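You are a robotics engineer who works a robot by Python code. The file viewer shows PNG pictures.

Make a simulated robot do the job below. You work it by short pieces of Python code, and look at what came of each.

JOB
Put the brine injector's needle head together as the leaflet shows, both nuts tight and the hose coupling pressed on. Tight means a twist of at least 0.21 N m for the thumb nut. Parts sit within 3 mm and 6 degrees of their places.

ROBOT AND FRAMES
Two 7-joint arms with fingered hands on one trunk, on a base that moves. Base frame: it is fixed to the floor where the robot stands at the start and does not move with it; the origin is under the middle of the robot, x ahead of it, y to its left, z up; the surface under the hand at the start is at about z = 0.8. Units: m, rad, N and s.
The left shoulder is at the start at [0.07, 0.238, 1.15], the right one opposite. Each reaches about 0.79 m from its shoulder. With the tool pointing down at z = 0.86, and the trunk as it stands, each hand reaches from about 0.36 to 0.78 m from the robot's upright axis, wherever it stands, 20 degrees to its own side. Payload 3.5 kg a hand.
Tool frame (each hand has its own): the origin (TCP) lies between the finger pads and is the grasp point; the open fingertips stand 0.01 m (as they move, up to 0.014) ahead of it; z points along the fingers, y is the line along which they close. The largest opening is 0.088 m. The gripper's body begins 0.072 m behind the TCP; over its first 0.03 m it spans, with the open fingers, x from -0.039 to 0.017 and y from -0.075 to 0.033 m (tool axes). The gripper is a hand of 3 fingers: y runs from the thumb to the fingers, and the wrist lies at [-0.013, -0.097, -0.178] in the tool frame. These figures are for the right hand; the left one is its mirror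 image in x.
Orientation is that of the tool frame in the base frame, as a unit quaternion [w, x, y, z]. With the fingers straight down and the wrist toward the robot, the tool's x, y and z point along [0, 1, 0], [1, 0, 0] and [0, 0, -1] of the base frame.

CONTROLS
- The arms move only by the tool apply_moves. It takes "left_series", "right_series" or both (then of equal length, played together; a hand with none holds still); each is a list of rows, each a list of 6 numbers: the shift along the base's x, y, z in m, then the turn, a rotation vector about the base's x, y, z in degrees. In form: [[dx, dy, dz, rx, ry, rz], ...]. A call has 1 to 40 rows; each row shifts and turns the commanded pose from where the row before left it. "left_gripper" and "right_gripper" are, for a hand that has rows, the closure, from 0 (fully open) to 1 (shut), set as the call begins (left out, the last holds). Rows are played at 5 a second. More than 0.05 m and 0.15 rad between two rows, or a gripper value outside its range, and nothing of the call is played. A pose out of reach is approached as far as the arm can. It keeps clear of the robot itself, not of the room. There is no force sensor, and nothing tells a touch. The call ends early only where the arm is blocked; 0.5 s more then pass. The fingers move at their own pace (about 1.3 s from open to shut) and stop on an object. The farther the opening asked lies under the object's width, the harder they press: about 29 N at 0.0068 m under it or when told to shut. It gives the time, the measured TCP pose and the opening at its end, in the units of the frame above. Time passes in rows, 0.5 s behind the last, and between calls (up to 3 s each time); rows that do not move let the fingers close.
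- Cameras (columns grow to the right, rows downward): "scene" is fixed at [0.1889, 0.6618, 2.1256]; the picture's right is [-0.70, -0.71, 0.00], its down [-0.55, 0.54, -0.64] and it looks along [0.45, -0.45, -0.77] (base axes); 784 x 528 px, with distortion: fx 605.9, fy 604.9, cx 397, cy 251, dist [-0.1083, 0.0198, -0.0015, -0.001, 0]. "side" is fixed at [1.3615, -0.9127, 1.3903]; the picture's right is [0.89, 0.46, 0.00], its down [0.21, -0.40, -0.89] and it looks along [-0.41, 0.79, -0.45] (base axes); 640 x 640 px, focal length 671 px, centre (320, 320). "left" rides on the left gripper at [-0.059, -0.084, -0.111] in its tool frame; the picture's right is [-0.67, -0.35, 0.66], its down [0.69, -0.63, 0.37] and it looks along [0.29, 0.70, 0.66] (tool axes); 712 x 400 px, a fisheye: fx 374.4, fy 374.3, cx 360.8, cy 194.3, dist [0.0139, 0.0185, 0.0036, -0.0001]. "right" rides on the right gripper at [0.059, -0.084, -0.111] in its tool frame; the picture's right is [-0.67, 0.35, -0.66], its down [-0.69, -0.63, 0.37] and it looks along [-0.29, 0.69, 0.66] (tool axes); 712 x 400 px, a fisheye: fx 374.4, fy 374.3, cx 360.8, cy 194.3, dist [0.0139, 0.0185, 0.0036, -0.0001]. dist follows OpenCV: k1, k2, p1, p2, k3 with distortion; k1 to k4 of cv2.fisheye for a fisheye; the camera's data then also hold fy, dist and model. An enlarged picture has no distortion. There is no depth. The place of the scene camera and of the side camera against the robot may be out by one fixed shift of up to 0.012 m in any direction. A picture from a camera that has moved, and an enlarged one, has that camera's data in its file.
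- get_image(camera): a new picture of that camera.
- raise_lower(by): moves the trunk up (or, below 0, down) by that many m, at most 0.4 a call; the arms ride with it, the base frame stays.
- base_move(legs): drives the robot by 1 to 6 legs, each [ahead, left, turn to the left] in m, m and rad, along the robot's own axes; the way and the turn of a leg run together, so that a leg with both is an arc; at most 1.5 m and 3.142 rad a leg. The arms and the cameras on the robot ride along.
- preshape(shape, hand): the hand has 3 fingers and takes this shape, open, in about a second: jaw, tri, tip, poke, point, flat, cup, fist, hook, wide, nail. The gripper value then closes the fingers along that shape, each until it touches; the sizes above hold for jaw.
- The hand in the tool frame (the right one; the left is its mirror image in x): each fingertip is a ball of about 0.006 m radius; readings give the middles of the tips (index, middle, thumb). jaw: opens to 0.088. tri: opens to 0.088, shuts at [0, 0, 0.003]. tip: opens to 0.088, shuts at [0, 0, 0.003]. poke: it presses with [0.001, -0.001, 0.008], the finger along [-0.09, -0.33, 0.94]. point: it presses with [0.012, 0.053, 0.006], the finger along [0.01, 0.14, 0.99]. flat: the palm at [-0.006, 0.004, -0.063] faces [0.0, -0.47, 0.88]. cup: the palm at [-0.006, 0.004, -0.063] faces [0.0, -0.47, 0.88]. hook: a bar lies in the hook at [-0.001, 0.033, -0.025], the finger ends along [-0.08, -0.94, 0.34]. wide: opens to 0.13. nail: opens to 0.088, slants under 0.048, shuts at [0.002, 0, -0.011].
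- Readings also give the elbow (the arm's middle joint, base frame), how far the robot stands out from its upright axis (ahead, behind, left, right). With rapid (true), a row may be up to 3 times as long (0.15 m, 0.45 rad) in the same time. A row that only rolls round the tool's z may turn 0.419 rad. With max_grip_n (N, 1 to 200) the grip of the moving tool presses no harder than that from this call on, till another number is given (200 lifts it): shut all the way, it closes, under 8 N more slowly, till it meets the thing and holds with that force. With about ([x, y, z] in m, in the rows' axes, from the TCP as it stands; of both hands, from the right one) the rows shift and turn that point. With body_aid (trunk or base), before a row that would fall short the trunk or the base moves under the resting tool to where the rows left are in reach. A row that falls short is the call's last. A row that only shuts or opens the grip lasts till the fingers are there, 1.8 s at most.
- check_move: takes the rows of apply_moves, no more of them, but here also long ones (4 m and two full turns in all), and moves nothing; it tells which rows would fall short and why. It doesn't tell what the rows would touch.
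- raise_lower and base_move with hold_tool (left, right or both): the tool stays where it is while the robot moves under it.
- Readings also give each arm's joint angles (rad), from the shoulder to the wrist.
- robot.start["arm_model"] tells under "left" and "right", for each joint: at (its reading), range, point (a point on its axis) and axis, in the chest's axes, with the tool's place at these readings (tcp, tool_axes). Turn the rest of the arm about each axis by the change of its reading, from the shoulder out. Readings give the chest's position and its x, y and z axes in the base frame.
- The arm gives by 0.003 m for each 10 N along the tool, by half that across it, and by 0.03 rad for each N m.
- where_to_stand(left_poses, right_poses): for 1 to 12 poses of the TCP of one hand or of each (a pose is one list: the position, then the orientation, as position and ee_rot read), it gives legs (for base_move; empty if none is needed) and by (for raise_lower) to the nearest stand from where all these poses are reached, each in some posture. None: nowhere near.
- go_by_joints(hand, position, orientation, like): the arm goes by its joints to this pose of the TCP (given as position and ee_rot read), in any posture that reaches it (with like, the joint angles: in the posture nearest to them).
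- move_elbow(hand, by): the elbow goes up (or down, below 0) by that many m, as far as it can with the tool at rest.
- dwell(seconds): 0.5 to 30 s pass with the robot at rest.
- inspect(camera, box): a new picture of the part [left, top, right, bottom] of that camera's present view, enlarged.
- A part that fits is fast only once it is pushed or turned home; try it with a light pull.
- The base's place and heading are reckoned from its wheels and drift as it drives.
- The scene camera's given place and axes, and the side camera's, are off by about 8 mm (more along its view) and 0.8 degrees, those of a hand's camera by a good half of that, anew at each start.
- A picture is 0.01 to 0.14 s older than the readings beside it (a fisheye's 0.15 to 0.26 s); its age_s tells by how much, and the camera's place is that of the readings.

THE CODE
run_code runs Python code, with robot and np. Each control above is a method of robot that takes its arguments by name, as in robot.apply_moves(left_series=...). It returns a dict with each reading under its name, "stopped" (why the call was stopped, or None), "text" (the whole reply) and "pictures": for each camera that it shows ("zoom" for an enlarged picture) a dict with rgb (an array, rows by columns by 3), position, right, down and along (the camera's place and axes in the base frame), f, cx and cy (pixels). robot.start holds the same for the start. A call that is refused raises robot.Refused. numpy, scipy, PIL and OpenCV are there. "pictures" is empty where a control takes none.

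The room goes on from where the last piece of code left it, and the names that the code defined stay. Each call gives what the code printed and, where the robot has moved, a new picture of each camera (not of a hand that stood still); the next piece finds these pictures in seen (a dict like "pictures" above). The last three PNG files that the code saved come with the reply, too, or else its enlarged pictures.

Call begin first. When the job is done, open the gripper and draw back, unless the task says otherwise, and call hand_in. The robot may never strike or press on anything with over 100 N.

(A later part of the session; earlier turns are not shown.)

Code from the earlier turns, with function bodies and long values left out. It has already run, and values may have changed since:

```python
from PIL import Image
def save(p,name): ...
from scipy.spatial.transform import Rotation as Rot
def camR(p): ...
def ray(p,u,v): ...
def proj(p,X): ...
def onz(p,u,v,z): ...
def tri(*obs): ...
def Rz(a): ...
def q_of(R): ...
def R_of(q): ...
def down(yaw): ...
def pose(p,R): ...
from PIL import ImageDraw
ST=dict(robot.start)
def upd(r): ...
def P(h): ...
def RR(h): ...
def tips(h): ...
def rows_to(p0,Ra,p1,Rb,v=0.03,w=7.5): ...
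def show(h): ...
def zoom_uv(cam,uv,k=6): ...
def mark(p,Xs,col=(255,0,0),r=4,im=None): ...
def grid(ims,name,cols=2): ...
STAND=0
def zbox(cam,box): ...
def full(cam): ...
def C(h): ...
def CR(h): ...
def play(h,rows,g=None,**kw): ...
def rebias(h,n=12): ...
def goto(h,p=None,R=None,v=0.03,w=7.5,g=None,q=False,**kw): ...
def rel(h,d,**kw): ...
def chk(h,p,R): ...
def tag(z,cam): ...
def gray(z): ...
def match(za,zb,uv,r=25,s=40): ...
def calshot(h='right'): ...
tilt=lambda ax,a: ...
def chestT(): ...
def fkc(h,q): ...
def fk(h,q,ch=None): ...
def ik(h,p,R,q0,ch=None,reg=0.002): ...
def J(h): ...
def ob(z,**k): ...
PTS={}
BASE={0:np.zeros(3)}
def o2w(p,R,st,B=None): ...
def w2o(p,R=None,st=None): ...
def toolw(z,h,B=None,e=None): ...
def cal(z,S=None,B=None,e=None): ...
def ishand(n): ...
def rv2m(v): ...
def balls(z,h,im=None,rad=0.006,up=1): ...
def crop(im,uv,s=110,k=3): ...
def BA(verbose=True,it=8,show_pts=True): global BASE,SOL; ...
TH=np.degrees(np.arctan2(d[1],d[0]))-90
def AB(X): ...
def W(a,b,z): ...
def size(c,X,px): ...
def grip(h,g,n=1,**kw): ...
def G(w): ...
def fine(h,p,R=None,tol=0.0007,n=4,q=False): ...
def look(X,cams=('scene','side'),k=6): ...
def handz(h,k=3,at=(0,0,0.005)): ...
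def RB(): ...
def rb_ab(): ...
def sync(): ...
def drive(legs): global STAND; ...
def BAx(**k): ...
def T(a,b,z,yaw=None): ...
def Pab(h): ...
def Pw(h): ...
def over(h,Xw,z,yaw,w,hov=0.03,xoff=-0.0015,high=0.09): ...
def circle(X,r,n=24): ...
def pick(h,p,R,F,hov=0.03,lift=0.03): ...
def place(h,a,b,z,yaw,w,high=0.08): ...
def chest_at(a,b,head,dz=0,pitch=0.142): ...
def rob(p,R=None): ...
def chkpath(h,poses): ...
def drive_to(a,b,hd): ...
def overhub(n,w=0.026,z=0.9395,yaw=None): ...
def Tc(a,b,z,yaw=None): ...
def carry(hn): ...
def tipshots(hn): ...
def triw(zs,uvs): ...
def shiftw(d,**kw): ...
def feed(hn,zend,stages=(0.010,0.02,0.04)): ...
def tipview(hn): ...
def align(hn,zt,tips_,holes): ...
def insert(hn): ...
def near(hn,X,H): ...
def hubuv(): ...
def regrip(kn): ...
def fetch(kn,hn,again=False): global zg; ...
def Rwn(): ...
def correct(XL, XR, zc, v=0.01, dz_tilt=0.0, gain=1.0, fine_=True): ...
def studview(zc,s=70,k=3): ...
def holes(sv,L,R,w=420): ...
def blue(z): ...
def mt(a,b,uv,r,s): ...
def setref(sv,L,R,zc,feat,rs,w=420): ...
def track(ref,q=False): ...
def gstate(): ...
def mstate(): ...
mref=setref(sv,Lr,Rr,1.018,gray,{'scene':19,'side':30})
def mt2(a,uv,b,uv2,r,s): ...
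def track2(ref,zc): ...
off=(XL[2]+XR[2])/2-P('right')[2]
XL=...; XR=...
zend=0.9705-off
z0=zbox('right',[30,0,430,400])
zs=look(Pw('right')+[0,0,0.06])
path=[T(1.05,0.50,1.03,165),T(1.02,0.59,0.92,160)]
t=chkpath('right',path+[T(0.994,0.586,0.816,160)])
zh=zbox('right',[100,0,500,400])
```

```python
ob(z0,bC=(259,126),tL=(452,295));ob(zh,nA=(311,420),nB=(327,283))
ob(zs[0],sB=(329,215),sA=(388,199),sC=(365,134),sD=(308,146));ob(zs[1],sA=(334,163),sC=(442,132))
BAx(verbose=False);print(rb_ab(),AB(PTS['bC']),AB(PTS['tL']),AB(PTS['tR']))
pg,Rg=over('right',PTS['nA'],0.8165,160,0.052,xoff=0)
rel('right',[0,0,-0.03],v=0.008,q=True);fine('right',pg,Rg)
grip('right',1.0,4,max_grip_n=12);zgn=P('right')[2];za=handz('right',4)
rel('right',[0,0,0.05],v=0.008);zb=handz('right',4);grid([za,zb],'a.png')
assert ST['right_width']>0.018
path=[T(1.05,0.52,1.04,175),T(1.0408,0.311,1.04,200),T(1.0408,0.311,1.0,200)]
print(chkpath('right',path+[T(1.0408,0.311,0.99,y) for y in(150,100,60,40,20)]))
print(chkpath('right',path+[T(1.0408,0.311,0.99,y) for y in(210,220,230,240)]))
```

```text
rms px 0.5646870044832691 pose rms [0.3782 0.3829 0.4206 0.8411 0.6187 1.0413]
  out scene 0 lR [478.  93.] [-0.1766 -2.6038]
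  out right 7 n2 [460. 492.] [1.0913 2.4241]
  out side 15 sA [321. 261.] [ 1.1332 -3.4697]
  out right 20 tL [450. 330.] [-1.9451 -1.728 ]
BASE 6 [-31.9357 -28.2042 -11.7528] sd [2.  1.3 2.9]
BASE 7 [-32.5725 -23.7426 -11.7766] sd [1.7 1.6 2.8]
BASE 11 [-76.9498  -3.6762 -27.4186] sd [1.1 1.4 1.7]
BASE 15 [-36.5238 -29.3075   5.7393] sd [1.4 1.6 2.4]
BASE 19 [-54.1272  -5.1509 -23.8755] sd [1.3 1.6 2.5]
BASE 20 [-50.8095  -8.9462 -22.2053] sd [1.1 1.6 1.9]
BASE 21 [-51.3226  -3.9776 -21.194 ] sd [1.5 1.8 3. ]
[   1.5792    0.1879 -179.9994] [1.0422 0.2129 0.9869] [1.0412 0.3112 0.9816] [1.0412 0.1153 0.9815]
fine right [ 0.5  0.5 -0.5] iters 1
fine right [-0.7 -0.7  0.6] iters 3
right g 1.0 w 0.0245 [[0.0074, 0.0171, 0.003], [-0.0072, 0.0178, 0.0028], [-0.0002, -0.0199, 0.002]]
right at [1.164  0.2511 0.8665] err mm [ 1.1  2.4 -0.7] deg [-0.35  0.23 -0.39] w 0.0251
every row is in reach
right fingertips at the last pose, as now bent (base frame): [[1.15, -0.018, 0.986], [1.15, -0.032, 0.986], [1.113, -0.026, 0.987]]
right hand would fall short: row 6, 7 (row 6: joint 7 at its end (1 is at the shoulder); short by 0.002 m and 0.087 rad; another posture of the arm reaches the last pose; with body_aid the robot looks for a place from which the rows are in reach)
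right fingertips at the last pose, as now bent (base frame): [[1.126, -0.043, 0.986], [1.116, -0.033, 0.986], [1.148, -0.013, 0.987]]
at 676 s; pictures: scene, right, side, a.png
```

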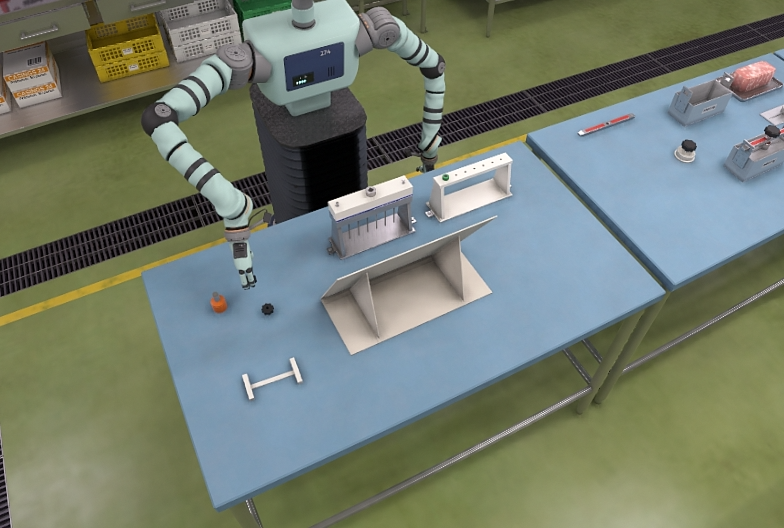

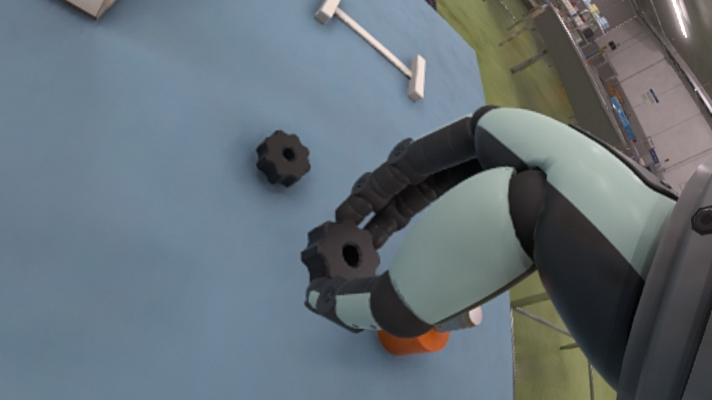

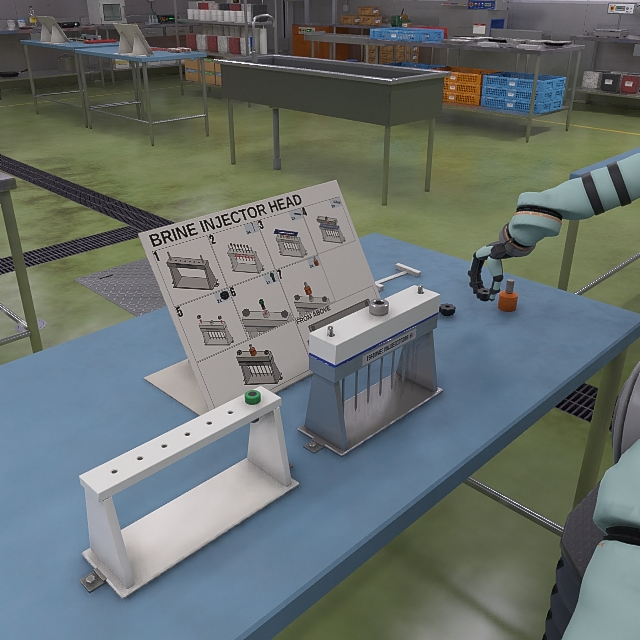

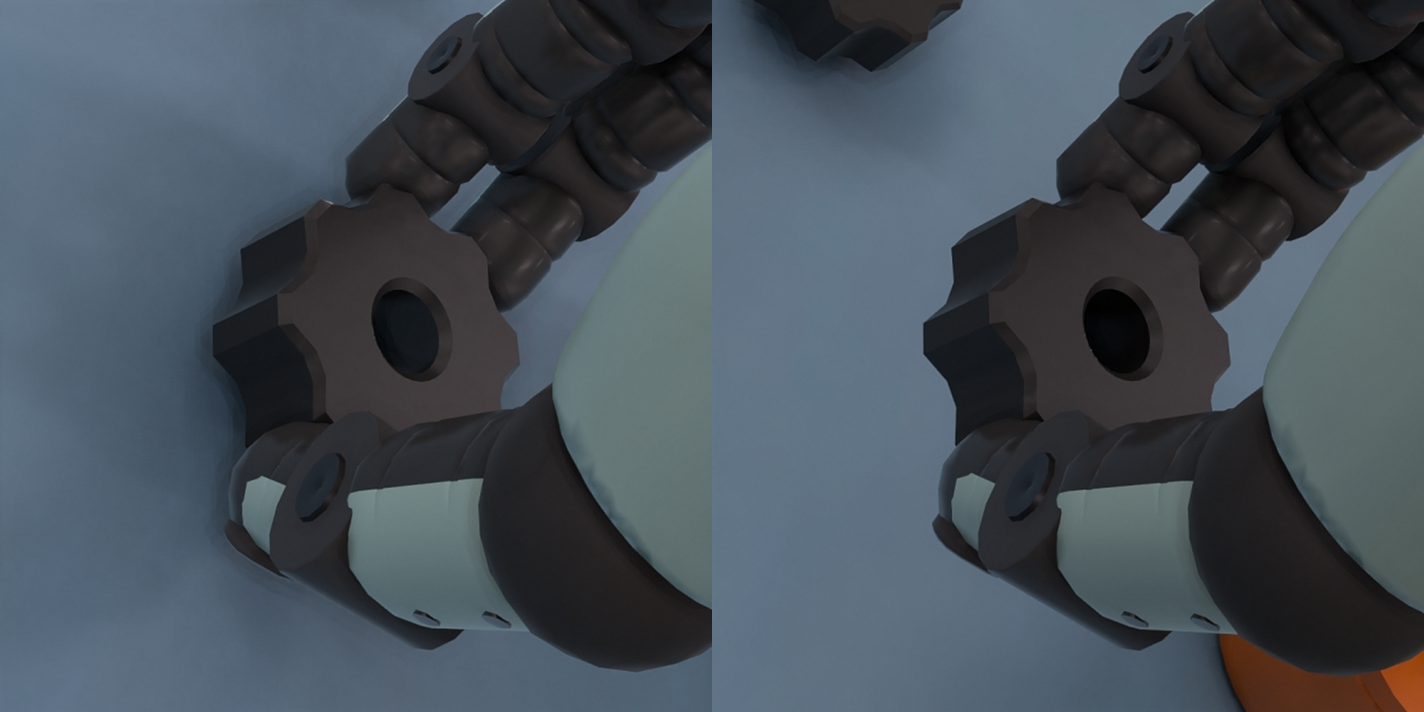

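```python
goto('right',*T(1.03,0.56,0.95,168),v=0.02,q=True)
goto('right',*T(1.05,0.50,1.04,178),v=0.02,q=True)
a,b,_=AB(PTS['tL']);YS=205
goto('right',*T(a,b,1.03,YS),v=0.02,q=True)
p,R=T(a,b,1.002,YS);goto('right',p,R,v=0.006,q=True);fine('right',p,R,tol=0.001,n=3);upd(robot.dwell(seconds=0.5))
def nutview(n,zc,name='a.png'):
    X=np.r_[PTS[n][:2],zc];zs=look(X);zh=handz('right',4);ims=[]
    for z,s,k in zip(zs+[zh],(80,120,240),(3,2,1)):
        c=cal(z);uv=proj(c,X);z['off']=np.array([int(uv[0])-s,int(uv[1])-s+(s//4 if z is not zh else 0)]);z['k']=k
        im=Image.fromarray(np.asarray(z['rgb']).astype('uint8')).crop((*z['off'],*(z['off']+2*s)))
        im=im.point(lambda v:int(255*(v/255)**0.6)).resize((2*s*k,2*s*k),Image.LANCZOS)
        u,v=(uv-z['off']+0.5)*k-0.5;ImageDraw.Draw(im).ellipse([u-2,v-2,u+2,v+2],fill=(255,0,0));ims.append(im)
    grid(ims,name,3);return zs+[zh]
def nutpos(nv,uvs,n):
    zz=[];uu=[]
    for j,(z,uv) in enumerate(zip(nv,uvs)):
        if uv is not None: zz.append(z);uu.append(z['off']+(np.array(uv)-[480*j,0]+0.5)/z['k']-0.5)
    X,e=triw(zz,uu);print('rel to stud top mm',np.round(AB(X-PTS[n])*1e3,1),e,'in tool',np.round(Rwn().inv().apply(X-Pw('right'))*1e3,1));return X
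nv=nutview('tL',P('right')[2]+0.002)
```

```text
fine right [0.1 0.9 0.3] iters 1
at 684 s; pictures: scene, right, side, a.png
```

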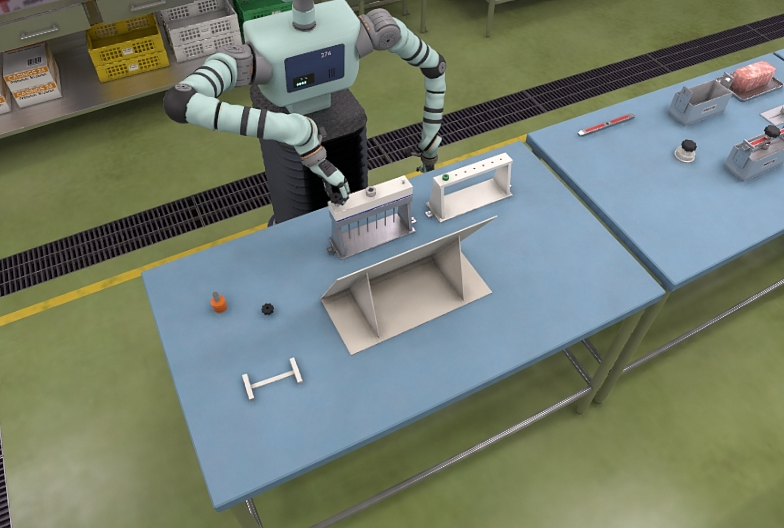

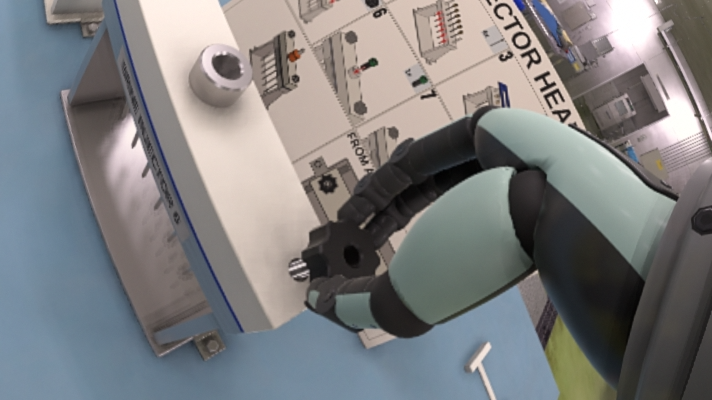

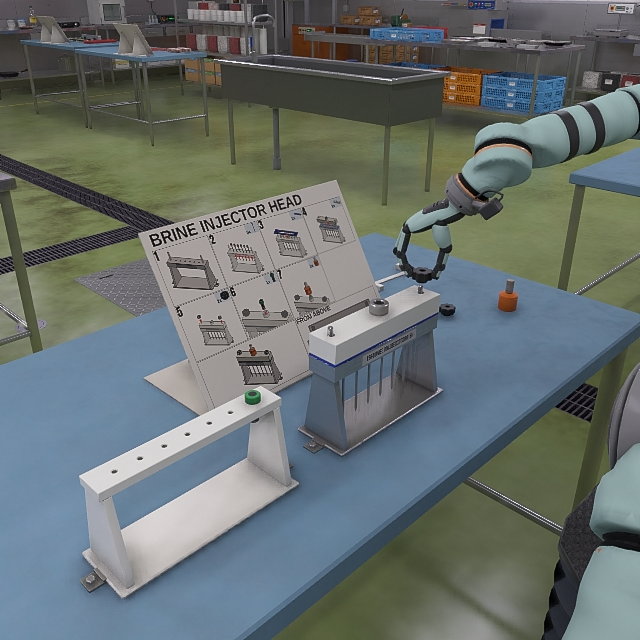

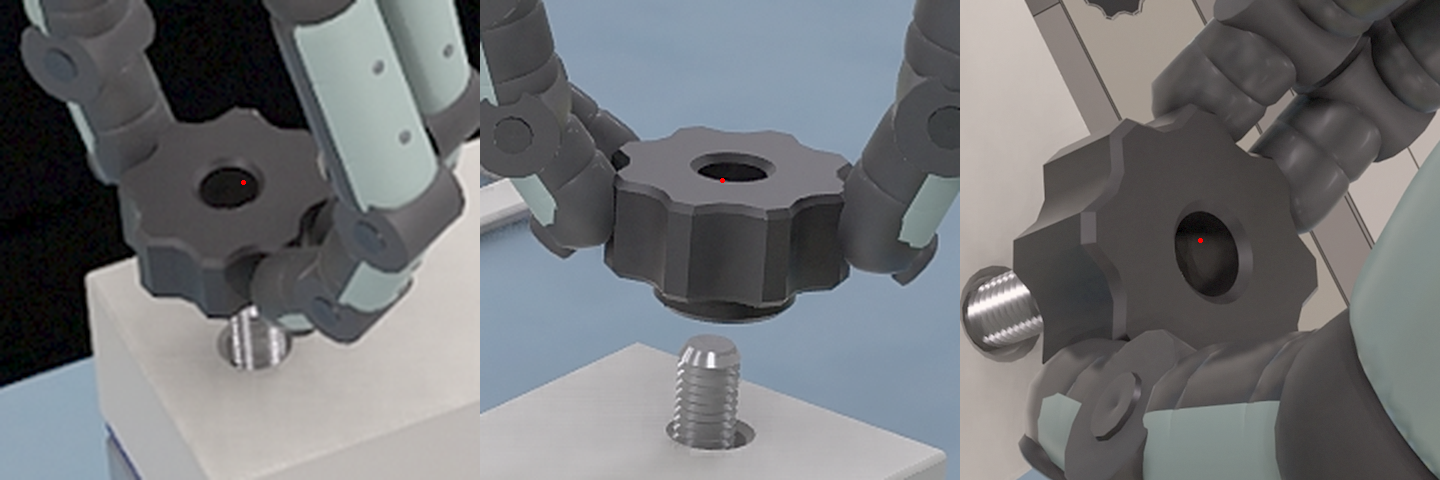

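```python
X=nutpos(nv,[(229,184),(732,168),(1212,252)],'tL')
print(X)
show('right')
import inspect as _i
```

```text
rel to stud top mm [-0.1  2.  23.5] [0.0004, 0.0003, 0.0005] in tool [-0.9 -0.6 -2.8]
[ 1.087  -0.0191  1.0052]
right p [ 1.132  -0.0262  1.0023] z [ 0.0026  0.003  -1.    ] yaw -171.2 w 0.0263 j [1.824, 1.143, -1.595, 1.909, -2.121, 1.016, -2.52] t 684.1
at 684 s; pictures: none, as the robot has not moved
```

```python
d=PTS['tL']-X; d[2]=-0.003
shiftw(d,v=0.004)
play('right',[[0]*6]*2)
print(Pab('right'))
nv=nutview('tL',1.002)
```

```text
[1.0417 0.3118 0.9986]
at 685 s; pictures: scene, right, side, a.png
```

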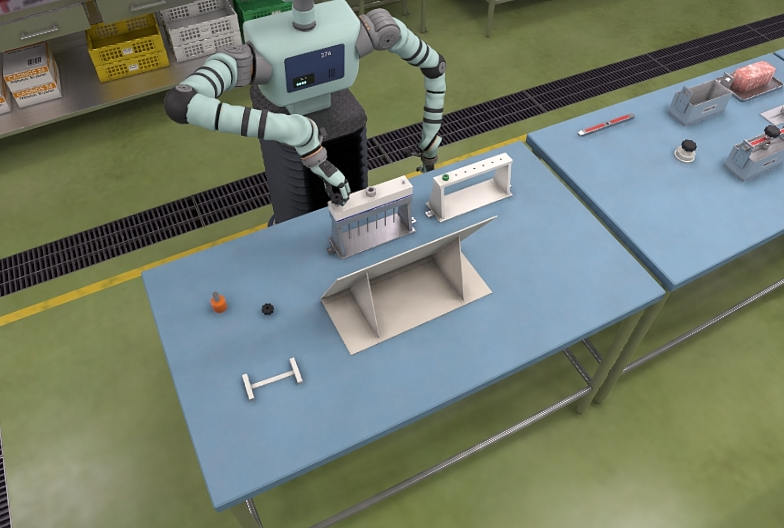

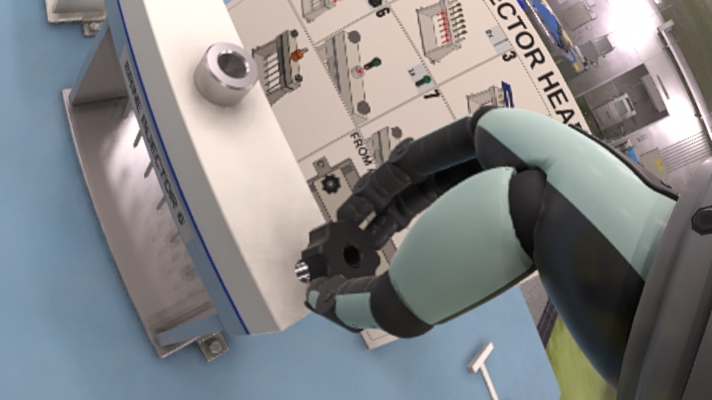

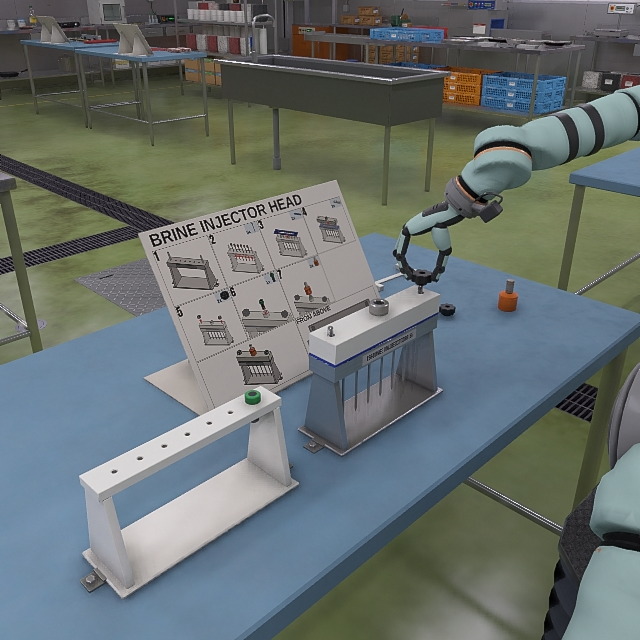

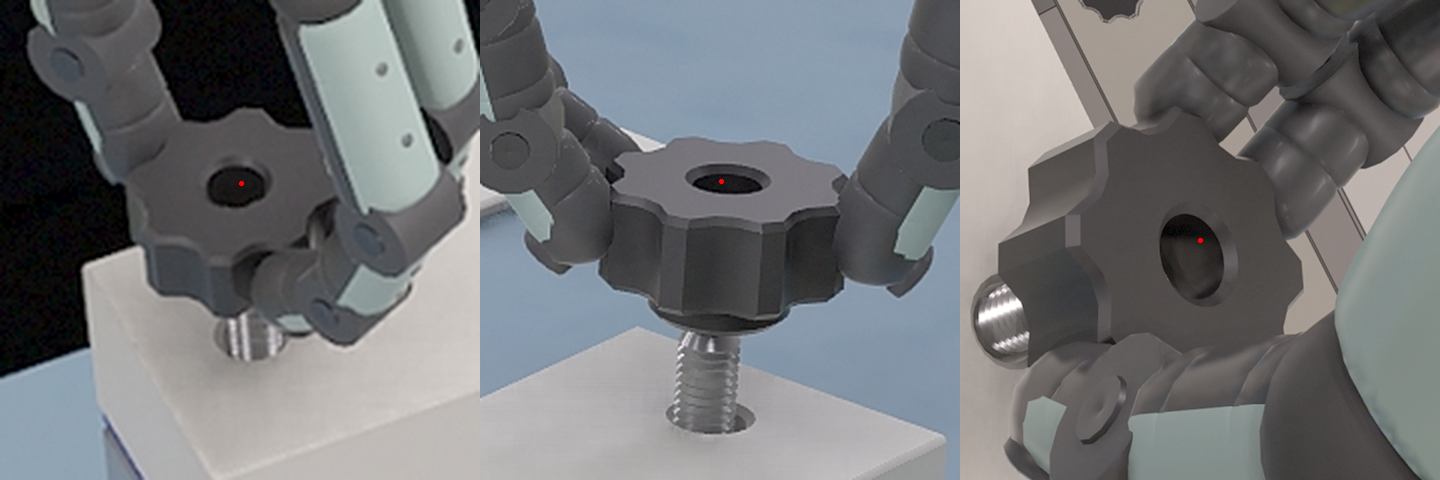

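```python
X=nutpos(nv,[(236,184),(728,179),(1199,254)],'tL')
print(RR('right').apply([0,0,1]))
```

```text
rel to stud top mm [ 0.4  1.  20.3] [0.0002, 0.0003, 0.0004] in tool [-0.4 -0.1 -3.3]
[ 0.0026  0.003  -1.    ]
at 685 s; pictures: none, as the robot has not moved
```

```python
d=PTS['tL']-X; d[2]=0
shiftw(d,v=0.004)
print(Pab('right'), np.round((P('right')-C('right'))*1e3,1))
for i in range(3):
    rel('right',[0,0,-0.0015],q=True)
    print(Pab('right'), np.round((P('right')-C('right'))*1e3,1), ST['right_width'])
nv=nutview('tL',0.998)
```

```text
[1.0424 0.3094 1.    ] [2.  2.8 0.4]
[1.0434 0.3083 0.9985] [2.7 1.4 0.4] 0.0262
[1.0412 0.3088 0.9953] [ 0.7  2.5 -1.3] 0.0262
[1.0419 0.3107 0.995 ] [ 1.9  4.1 -0.1] 0.0262
at 687 s; pictures: scene, right, side, a.png
```

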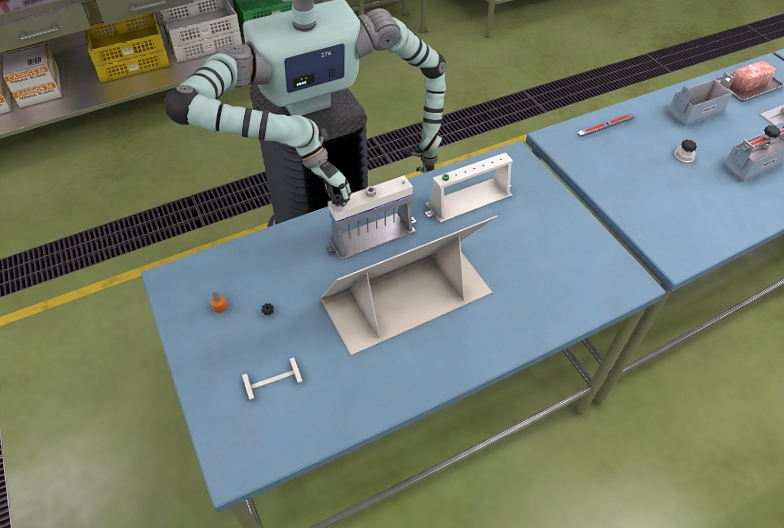

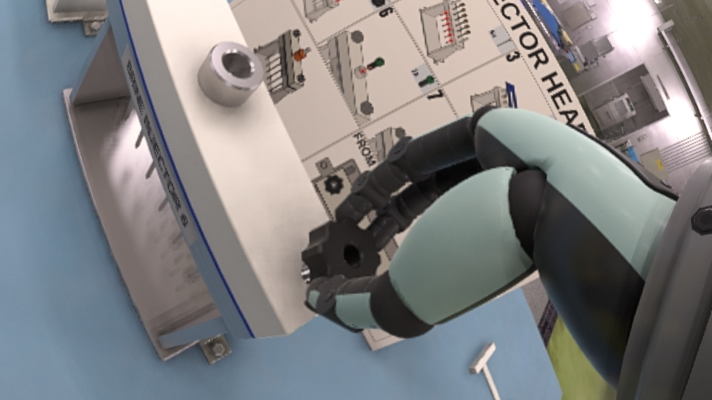

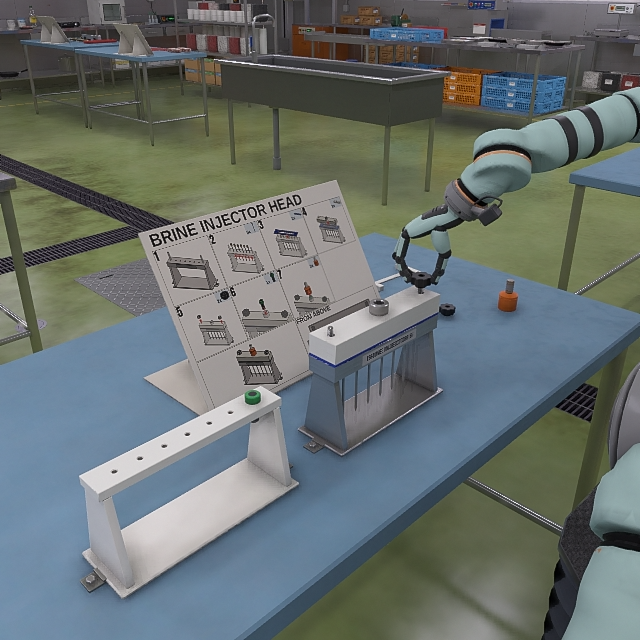

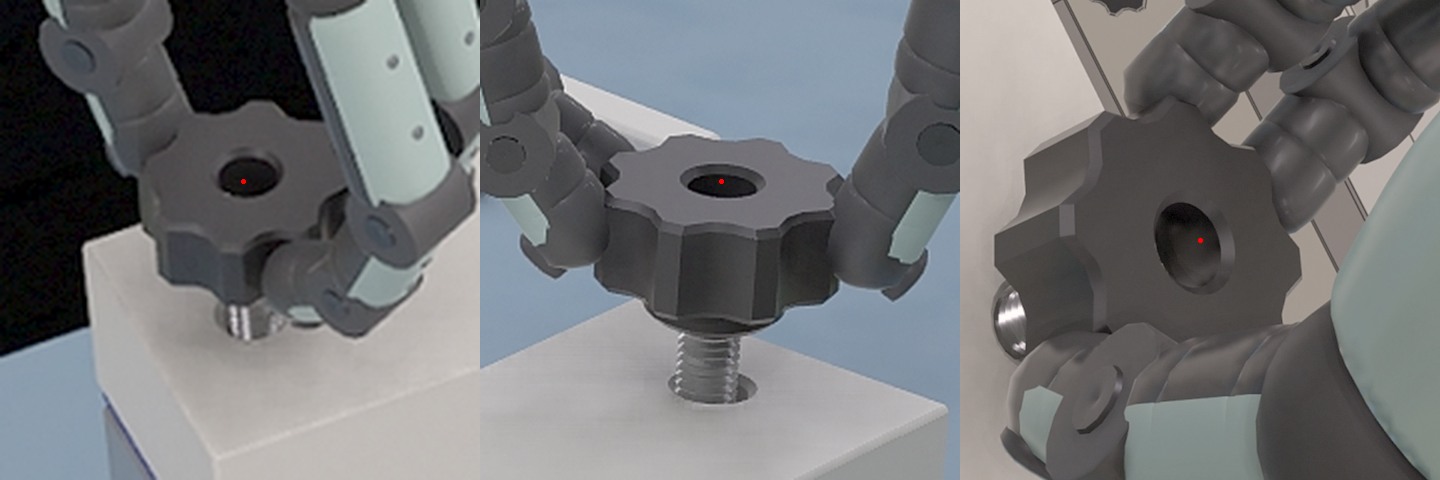

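```python
X=nutpos(nv,[(249,177),(723,180),(1195,248)],'tL')
for i in range(2):
    rel('right',[0,0,-0.001],q=True)
    print(Pab('right'), np.round((P('right')-C('right'))*1e3,1), ST['right_width'],RR('right').apply([0,0,1]))
nv=nutview('tL',0.998)
```

```text
rel to stud top mm [ 0.6 -0.3 16.6] [0.0007, 0.0003, 0.0008] in tool [-0.3 -0.  -3.2]
[1.0419 0.3104 0.9945] [1.8 3.8 0.4] 0.0262 [ 0.0011  0.0043 -1.    ]
[1.0421 0.3087 0.9944] [1.5 2.2 1.3] 0.0261 [-0.0004  0.0056 -1.    ]
at 688 s; pictures: scene, side, a.png
```

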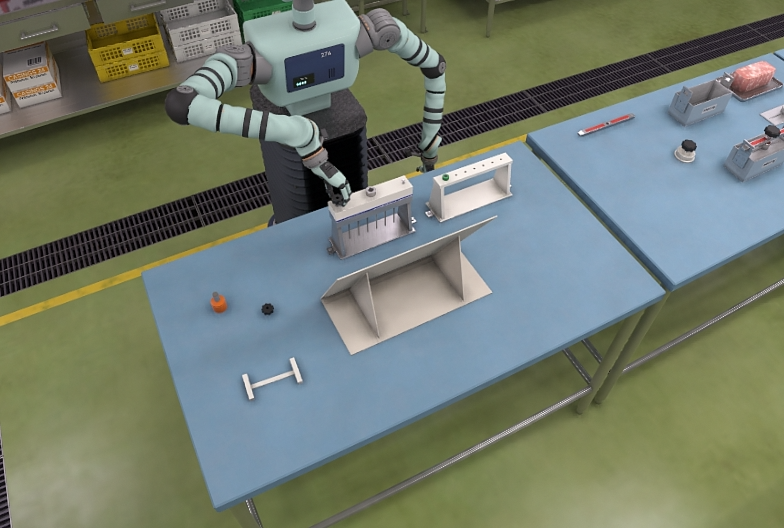

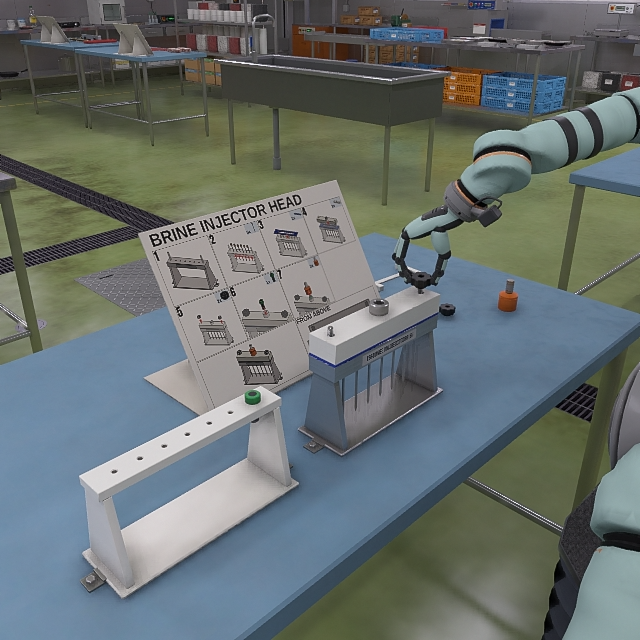

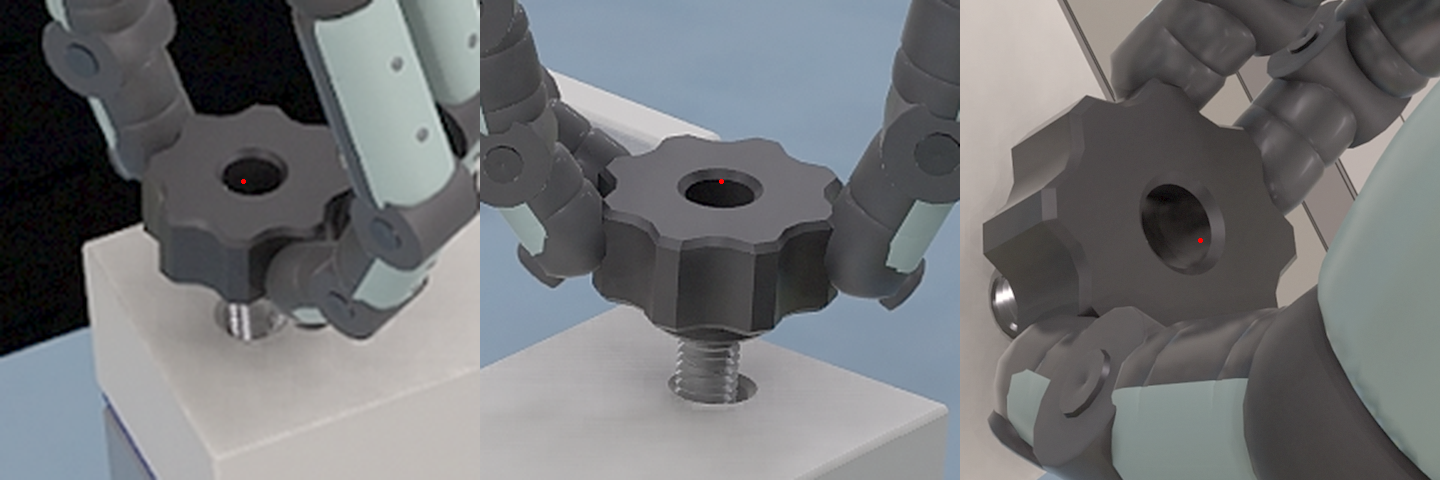

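```python
def tyaw():
    y=Rwn().apply([0,1,0]); return (np.degrees(np.arctan2(y[1],y[0]))-TH)%360
print(tyaw())
def recenter(n,gain=0.7,dz=0,dyaw=0,off=(0,0)):
    d=PTS[n]-Pw('right'); d[2]=0
    dd=Rot.from_rotvec([0,0,-BASE[STAND][2]]).apply(d)*gain; dd[2]=dz
    return dd
def stat(n):
    print('yaw %.1f'%tyaw(),'off',np.round(AB(Pw('right')-PTS[n])*1e3,1),'P-C',np.round((P('right')-C('right'))*1e3,1),'rot',np.round((RR('right')*CR('right').inv()).as_rotvec(degrees=True),1),'w',ST['right_width'])
dd=recenter('tL',0.7)
play('right',[list(dd)+[0,0,0],[0]*6]); stat('tL')
play('right',[[0,0,0,0,0,-5]]*6); stat('tL')
nv=nutview('tL',0.998)
```

```text
205.29580182599207
yaw 205.3 off [ 0.6  0.5 11.3] P-C [ 2.2  3.3 -0.2] rot [-0.1 -0.1  0.1] w 0.0236
yaw 175.0 off [-0.9 -1.3 11.8] P-C [0.2 2.  0.3] rot [-0.2 -0.2 -0.2] w 0.0236
at 690 s; pictures: scene, right, side, a.png
```

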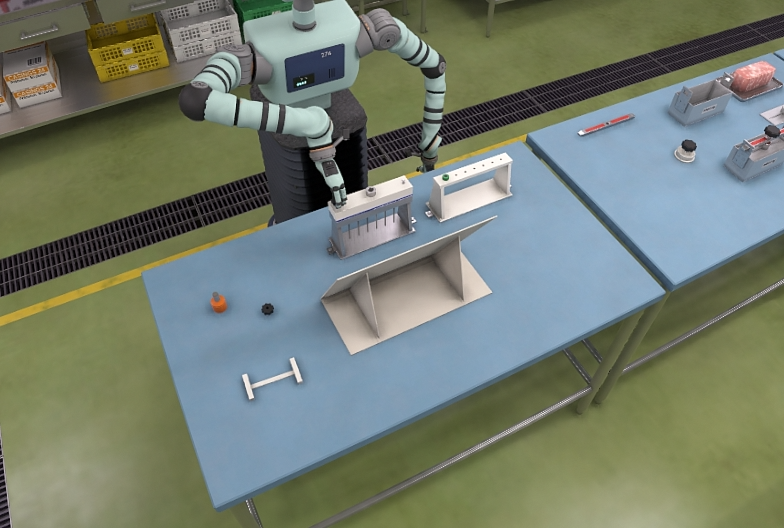

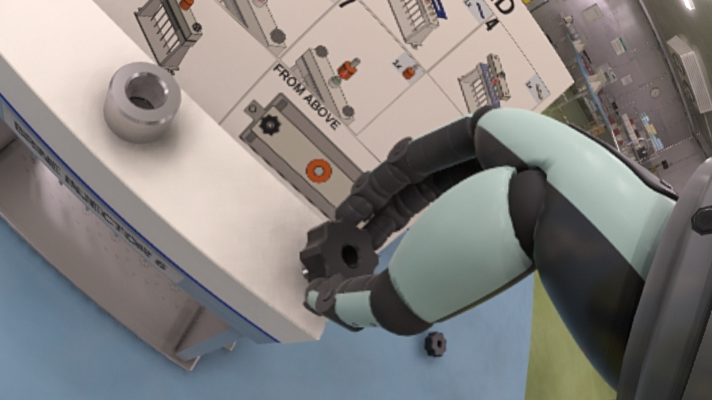

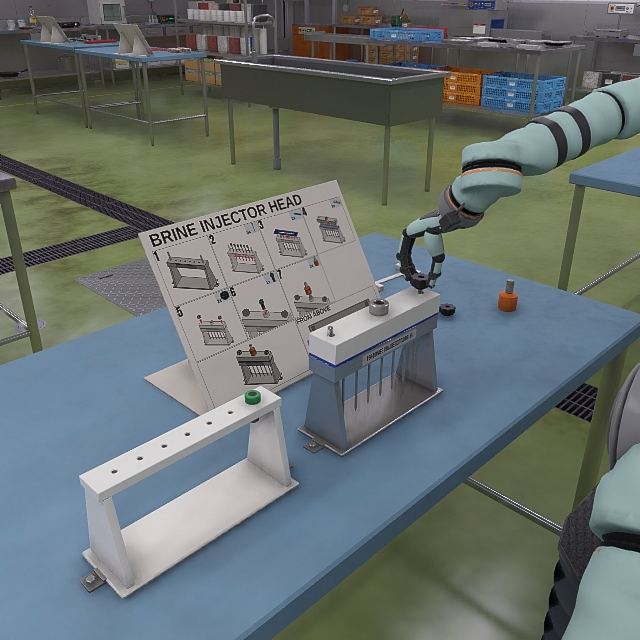

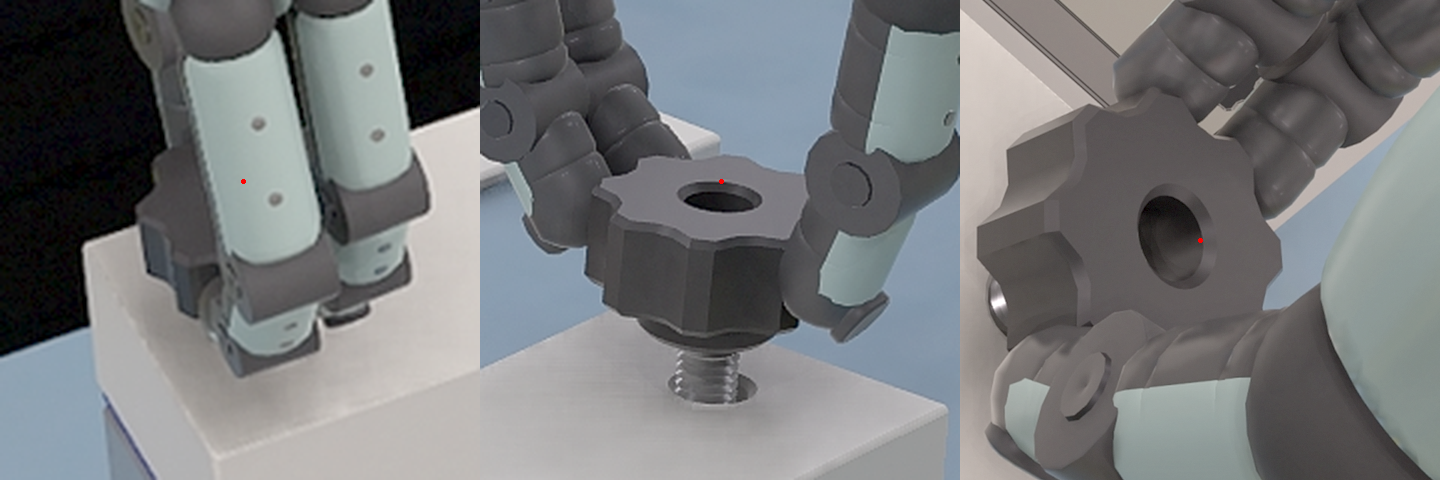

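```python
def turn(n,dy,step=6,dz=0,gain=0.6):
    k=int(np.ceil(abs(dy)/step)); dd=recenter(n,gain,dz)
    r=play('right',[list(dd/k)+[0,0,dy/k]]*k); stat(n); return r
for i in range(5):
    r=turn('tL',-29,dz=-0.0003)
    if r.get('bad'): break
nv=nutview('tL',0.996)
```

```text
yaw 146.2 off [-0.8 -0.1  9.4] P-C [-0.1  2.6 -1.8] rot [-0.2 -0.  -0. ] w 0.0236
yaw 117.2 off [ 1.  -1.   9.4] P-C [ 0.9  1.3 -1.5] rot [0.4 0.1 0. ] w 0.0231
yaw 88.2 off [ 1.  -1.   9.5] P-C [ 1.3  0.5 -1.1] rot [0.4 0.1 0. ] w 0.0229
yaw 59.1 off [ 0.7 -1.1  9.4] P-C [ 1.3 -0.2 -0.9] rot [ 0.3 -0.  -0. ] w 0.0234
yaw 30.2 off [ 0.7 -1.2  9.2] P-C [ 1.5 -1.  -0.8] rot [ 0.4 -0.1 -0. ] w 0.0242
at 697 s; pictures: scene, right, side, a.png
```

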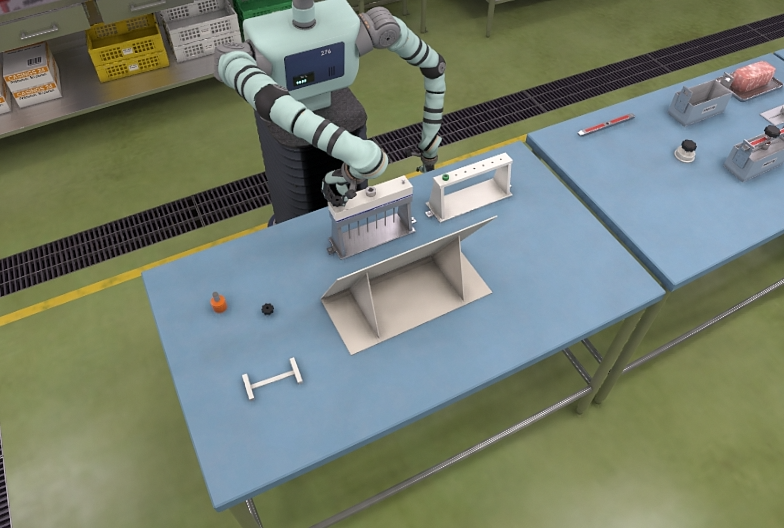

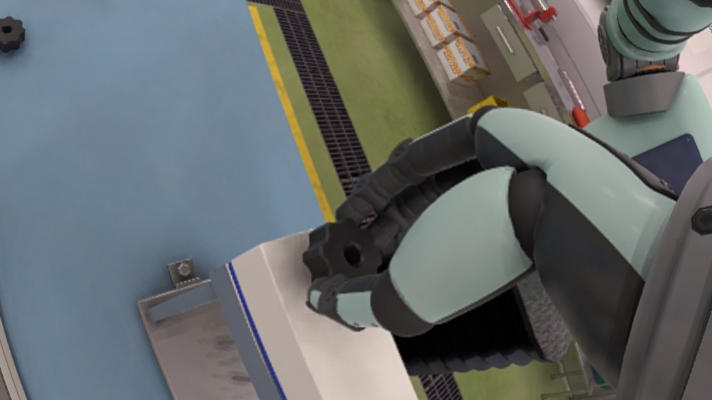

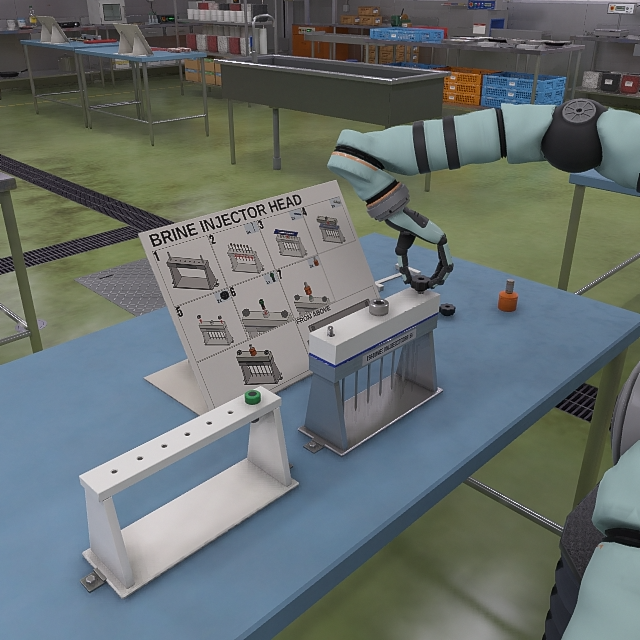

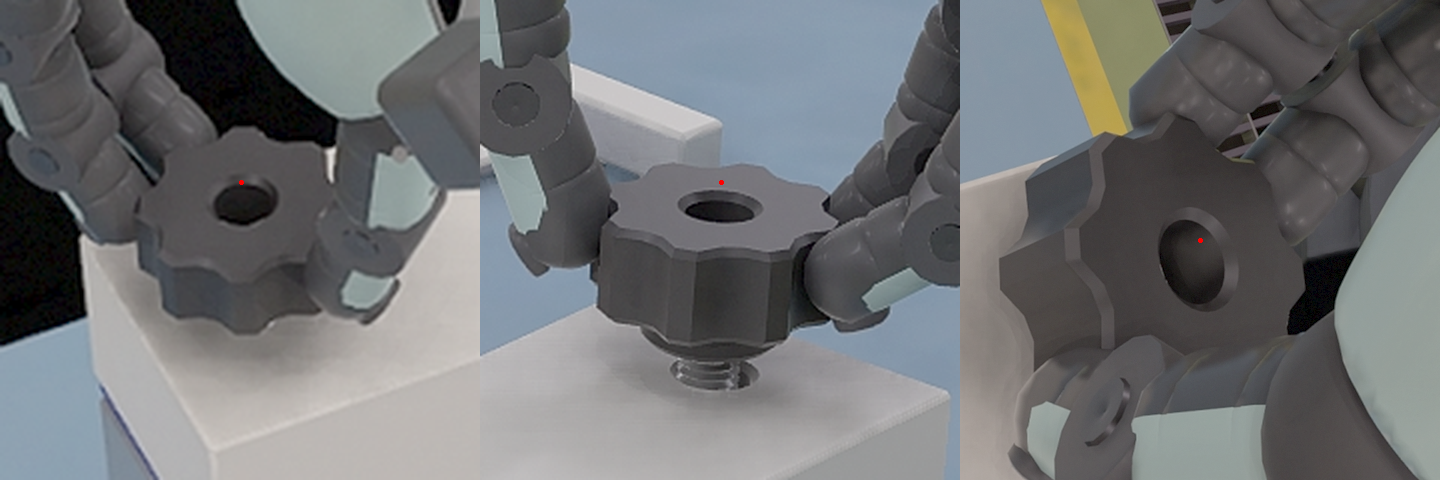

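```python
grip('right',G(0.052),1)
for i in range(3):
    r=turn('tL',60,step=8,gain=0.8)
    if r.get('bad'): break
nv=nutview('tL',0.9925)
```

```text
right g 0.40909090909090906 w 0.052 [[0.0063, 0.0316, 0.0036], [-0.008, 0.0315, 0.003], [-0.0007, -0.0325, 0.0021]]
yaw 90.1 off [0.1 1.1 8.9] P-C [ 1.8  1.1 -1.1] rot [ 0.4  0.1 -0.1] w 0.052
yaw 150.1 off [1.5 0.5 8.4] P-C [ 3.3  1.  -1.6] rot [ 0.1  0.2 -0.1] w 0.052
yaw 209.9 off [-0.8  0.1  8.4] P-C [ 2.2  1.3 -1.6] rot [-0.2 -0.2 -0.3] w 0.052
at 706 s; pictures: scene, right, side, a.png
```

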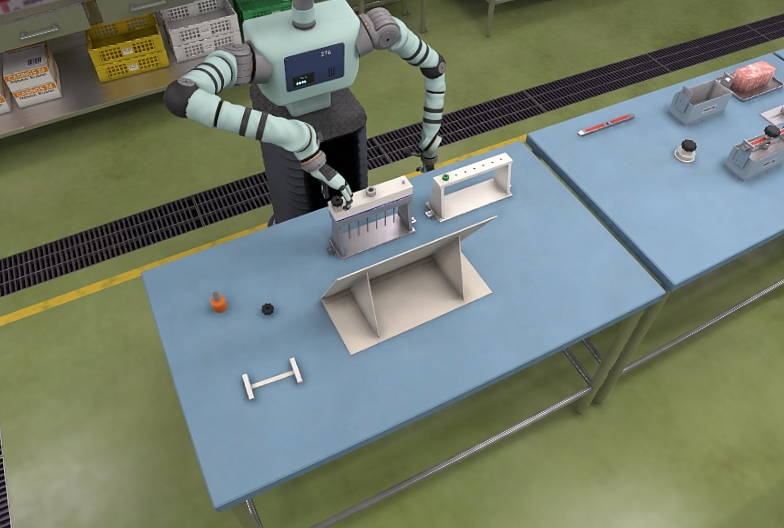

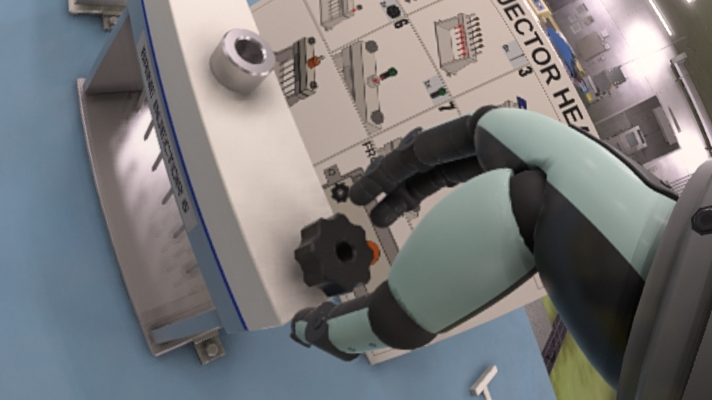

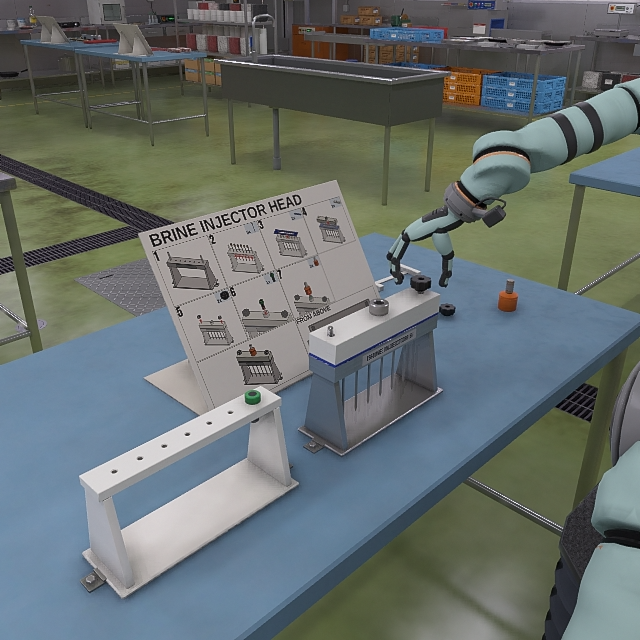

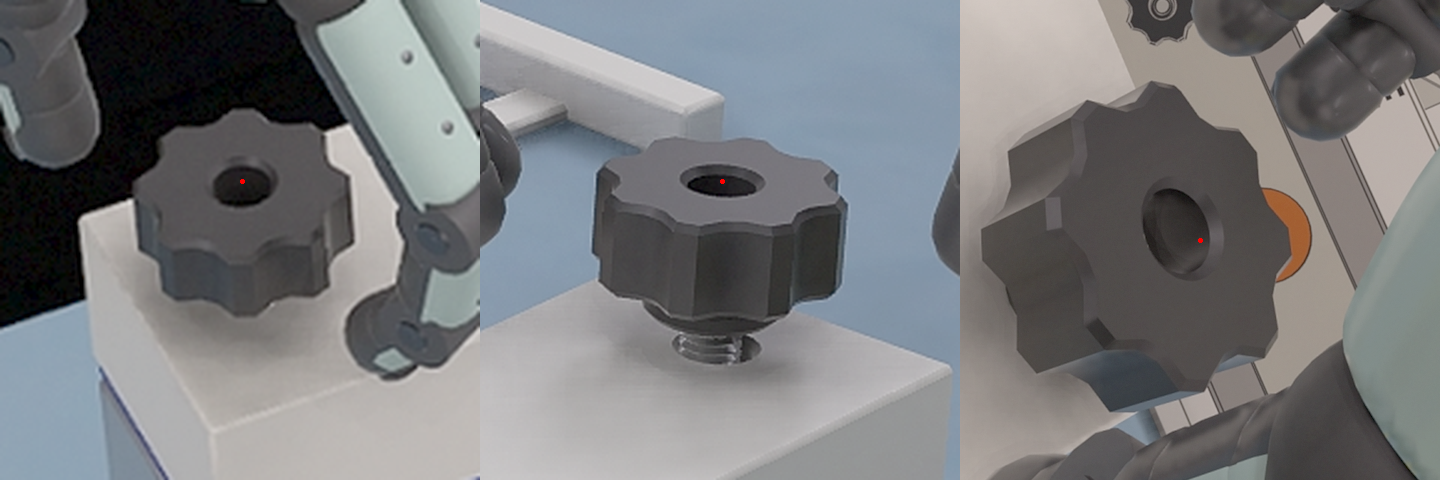

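```python
def sideview(n,k=None):
    X=np.r_[PTS[n][:2],0.984]; z=look(X,('side',))[0]
    c=cal(z);uv=proj(c,X); s=100; o=np.array([int(uv[0])-s,int(uv[1])-s])
    im=Image.fromarray(np.asarray(z['rgb']).astype('uint8')).crop((*o,*(o+2*s))).point(lambda v:int(255*(v/255)**0.6)).resize((400,400),Image.LANCZOS)
    d=ImageDraw.Draw(im)
    for zz in (0.988,0.993):
        u,v=(proj(c,np.r_[PTS[n][:2],zz])-o+0.5)*2-0.5; d.ellipse([u-2,v-2,u+2,v+2],fill=(255,0,0))
    return im
def stroke(n,F=12,tot=180,seg=6,dz=-0.0006):
    grip('right',1.0,1,max_grip_n=F); stat(n)
    for i in range(seg):
        r=turn(n,-tot/seg,dz=dz/seg,gain=0.4)
        if r.get('bad'): return False
    return True
def back(n,tot=180,z=None):
    grip('right',G(0.052),1)
    for i in range(3):
        dz=0 if z is None else (z-Pw('right')[2])*0.8
        r=turn(n,tot/3,step=8,gain=0.8,dz=dz)
        if r.get('bad'): return False
    return True
ims=[sideview('tL')]
if stroke('tL'):
    ims.append(sideview('tL'))
    back('tL'); ims.append(sideview('tL'))
grid(ims,'a.png',3)
```

```text
right g 1.0 w 0.0239 [[0.0077, 0.0184, 0.0038], [-0.0075, 0.0158, 0.0027], [-0.0003, -0.021, 0.0012]]
yaw 209.9 off [-1.1  1.5  7.2] P-C [ 2.3  2.7 -2.8] rot [-0.1 -0.2 -0.3] w 0.0239
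yaw 180.4 off [-0.5  0.5  7.9] P-C [ 2.4  2.3 -2. ] rot [-0.2  0.4  0.2] w 0.0227
yaw 149.9 off [0.6 0.6 7.7] P-C [ 3.3  2.3 -2.1] rot [-0.2  0.1 -0.3] w 0.0225
yaw 119.9 off [1.3 0.9 7.8] P-C [ 4.4  2.5 -1.9] rot [-0.   0.3 -0.3] w 0.0236
yaw 90.2 off [0.7 0.1 6.5] P-C [ 4.1  2.1 -3.1] rot [0.2 0.1 0. ] w 0.0237
yaw 60.4 off [ 1.3 -1.8  6.7] P-C [ 4.5  0.1 -2.8] rot [ 0.3 -0.1  0.2] w 0.0242
yaw 30.0 off [ 0.4 -2.   6.2] P-C [ 3.9 -0.7 -3.2] rot [ 0.5 -0.5 -0.2] w 0.025
right g 0.40909090909090906 w 0.0514 [[0.0069, 0.0318, 0.0036], [-0.0072, 0.0331, 0.0036], [-0.0009, -0.0311, 0.0028]]
yaw 90.1 off [-0.4  1.5  7. ] P-C [ 1.4  1.2 -2.4] rot [ 0.3 -0.  -0.1] w 0.0518
yaw 150.1 off [-0.8  0.   8.6] P-C [ 0.6  1.2 -0.8] rot [-0.1  0.3 -0.1] w 0.0518
yaw 210.3 off [0.1 0.9 7.4] P-C [ 1.1  2.  -2. ] rot [-0.3  0.3  0.2] w 0.0518
at 724 s; pictures: scene, side, a.png
```

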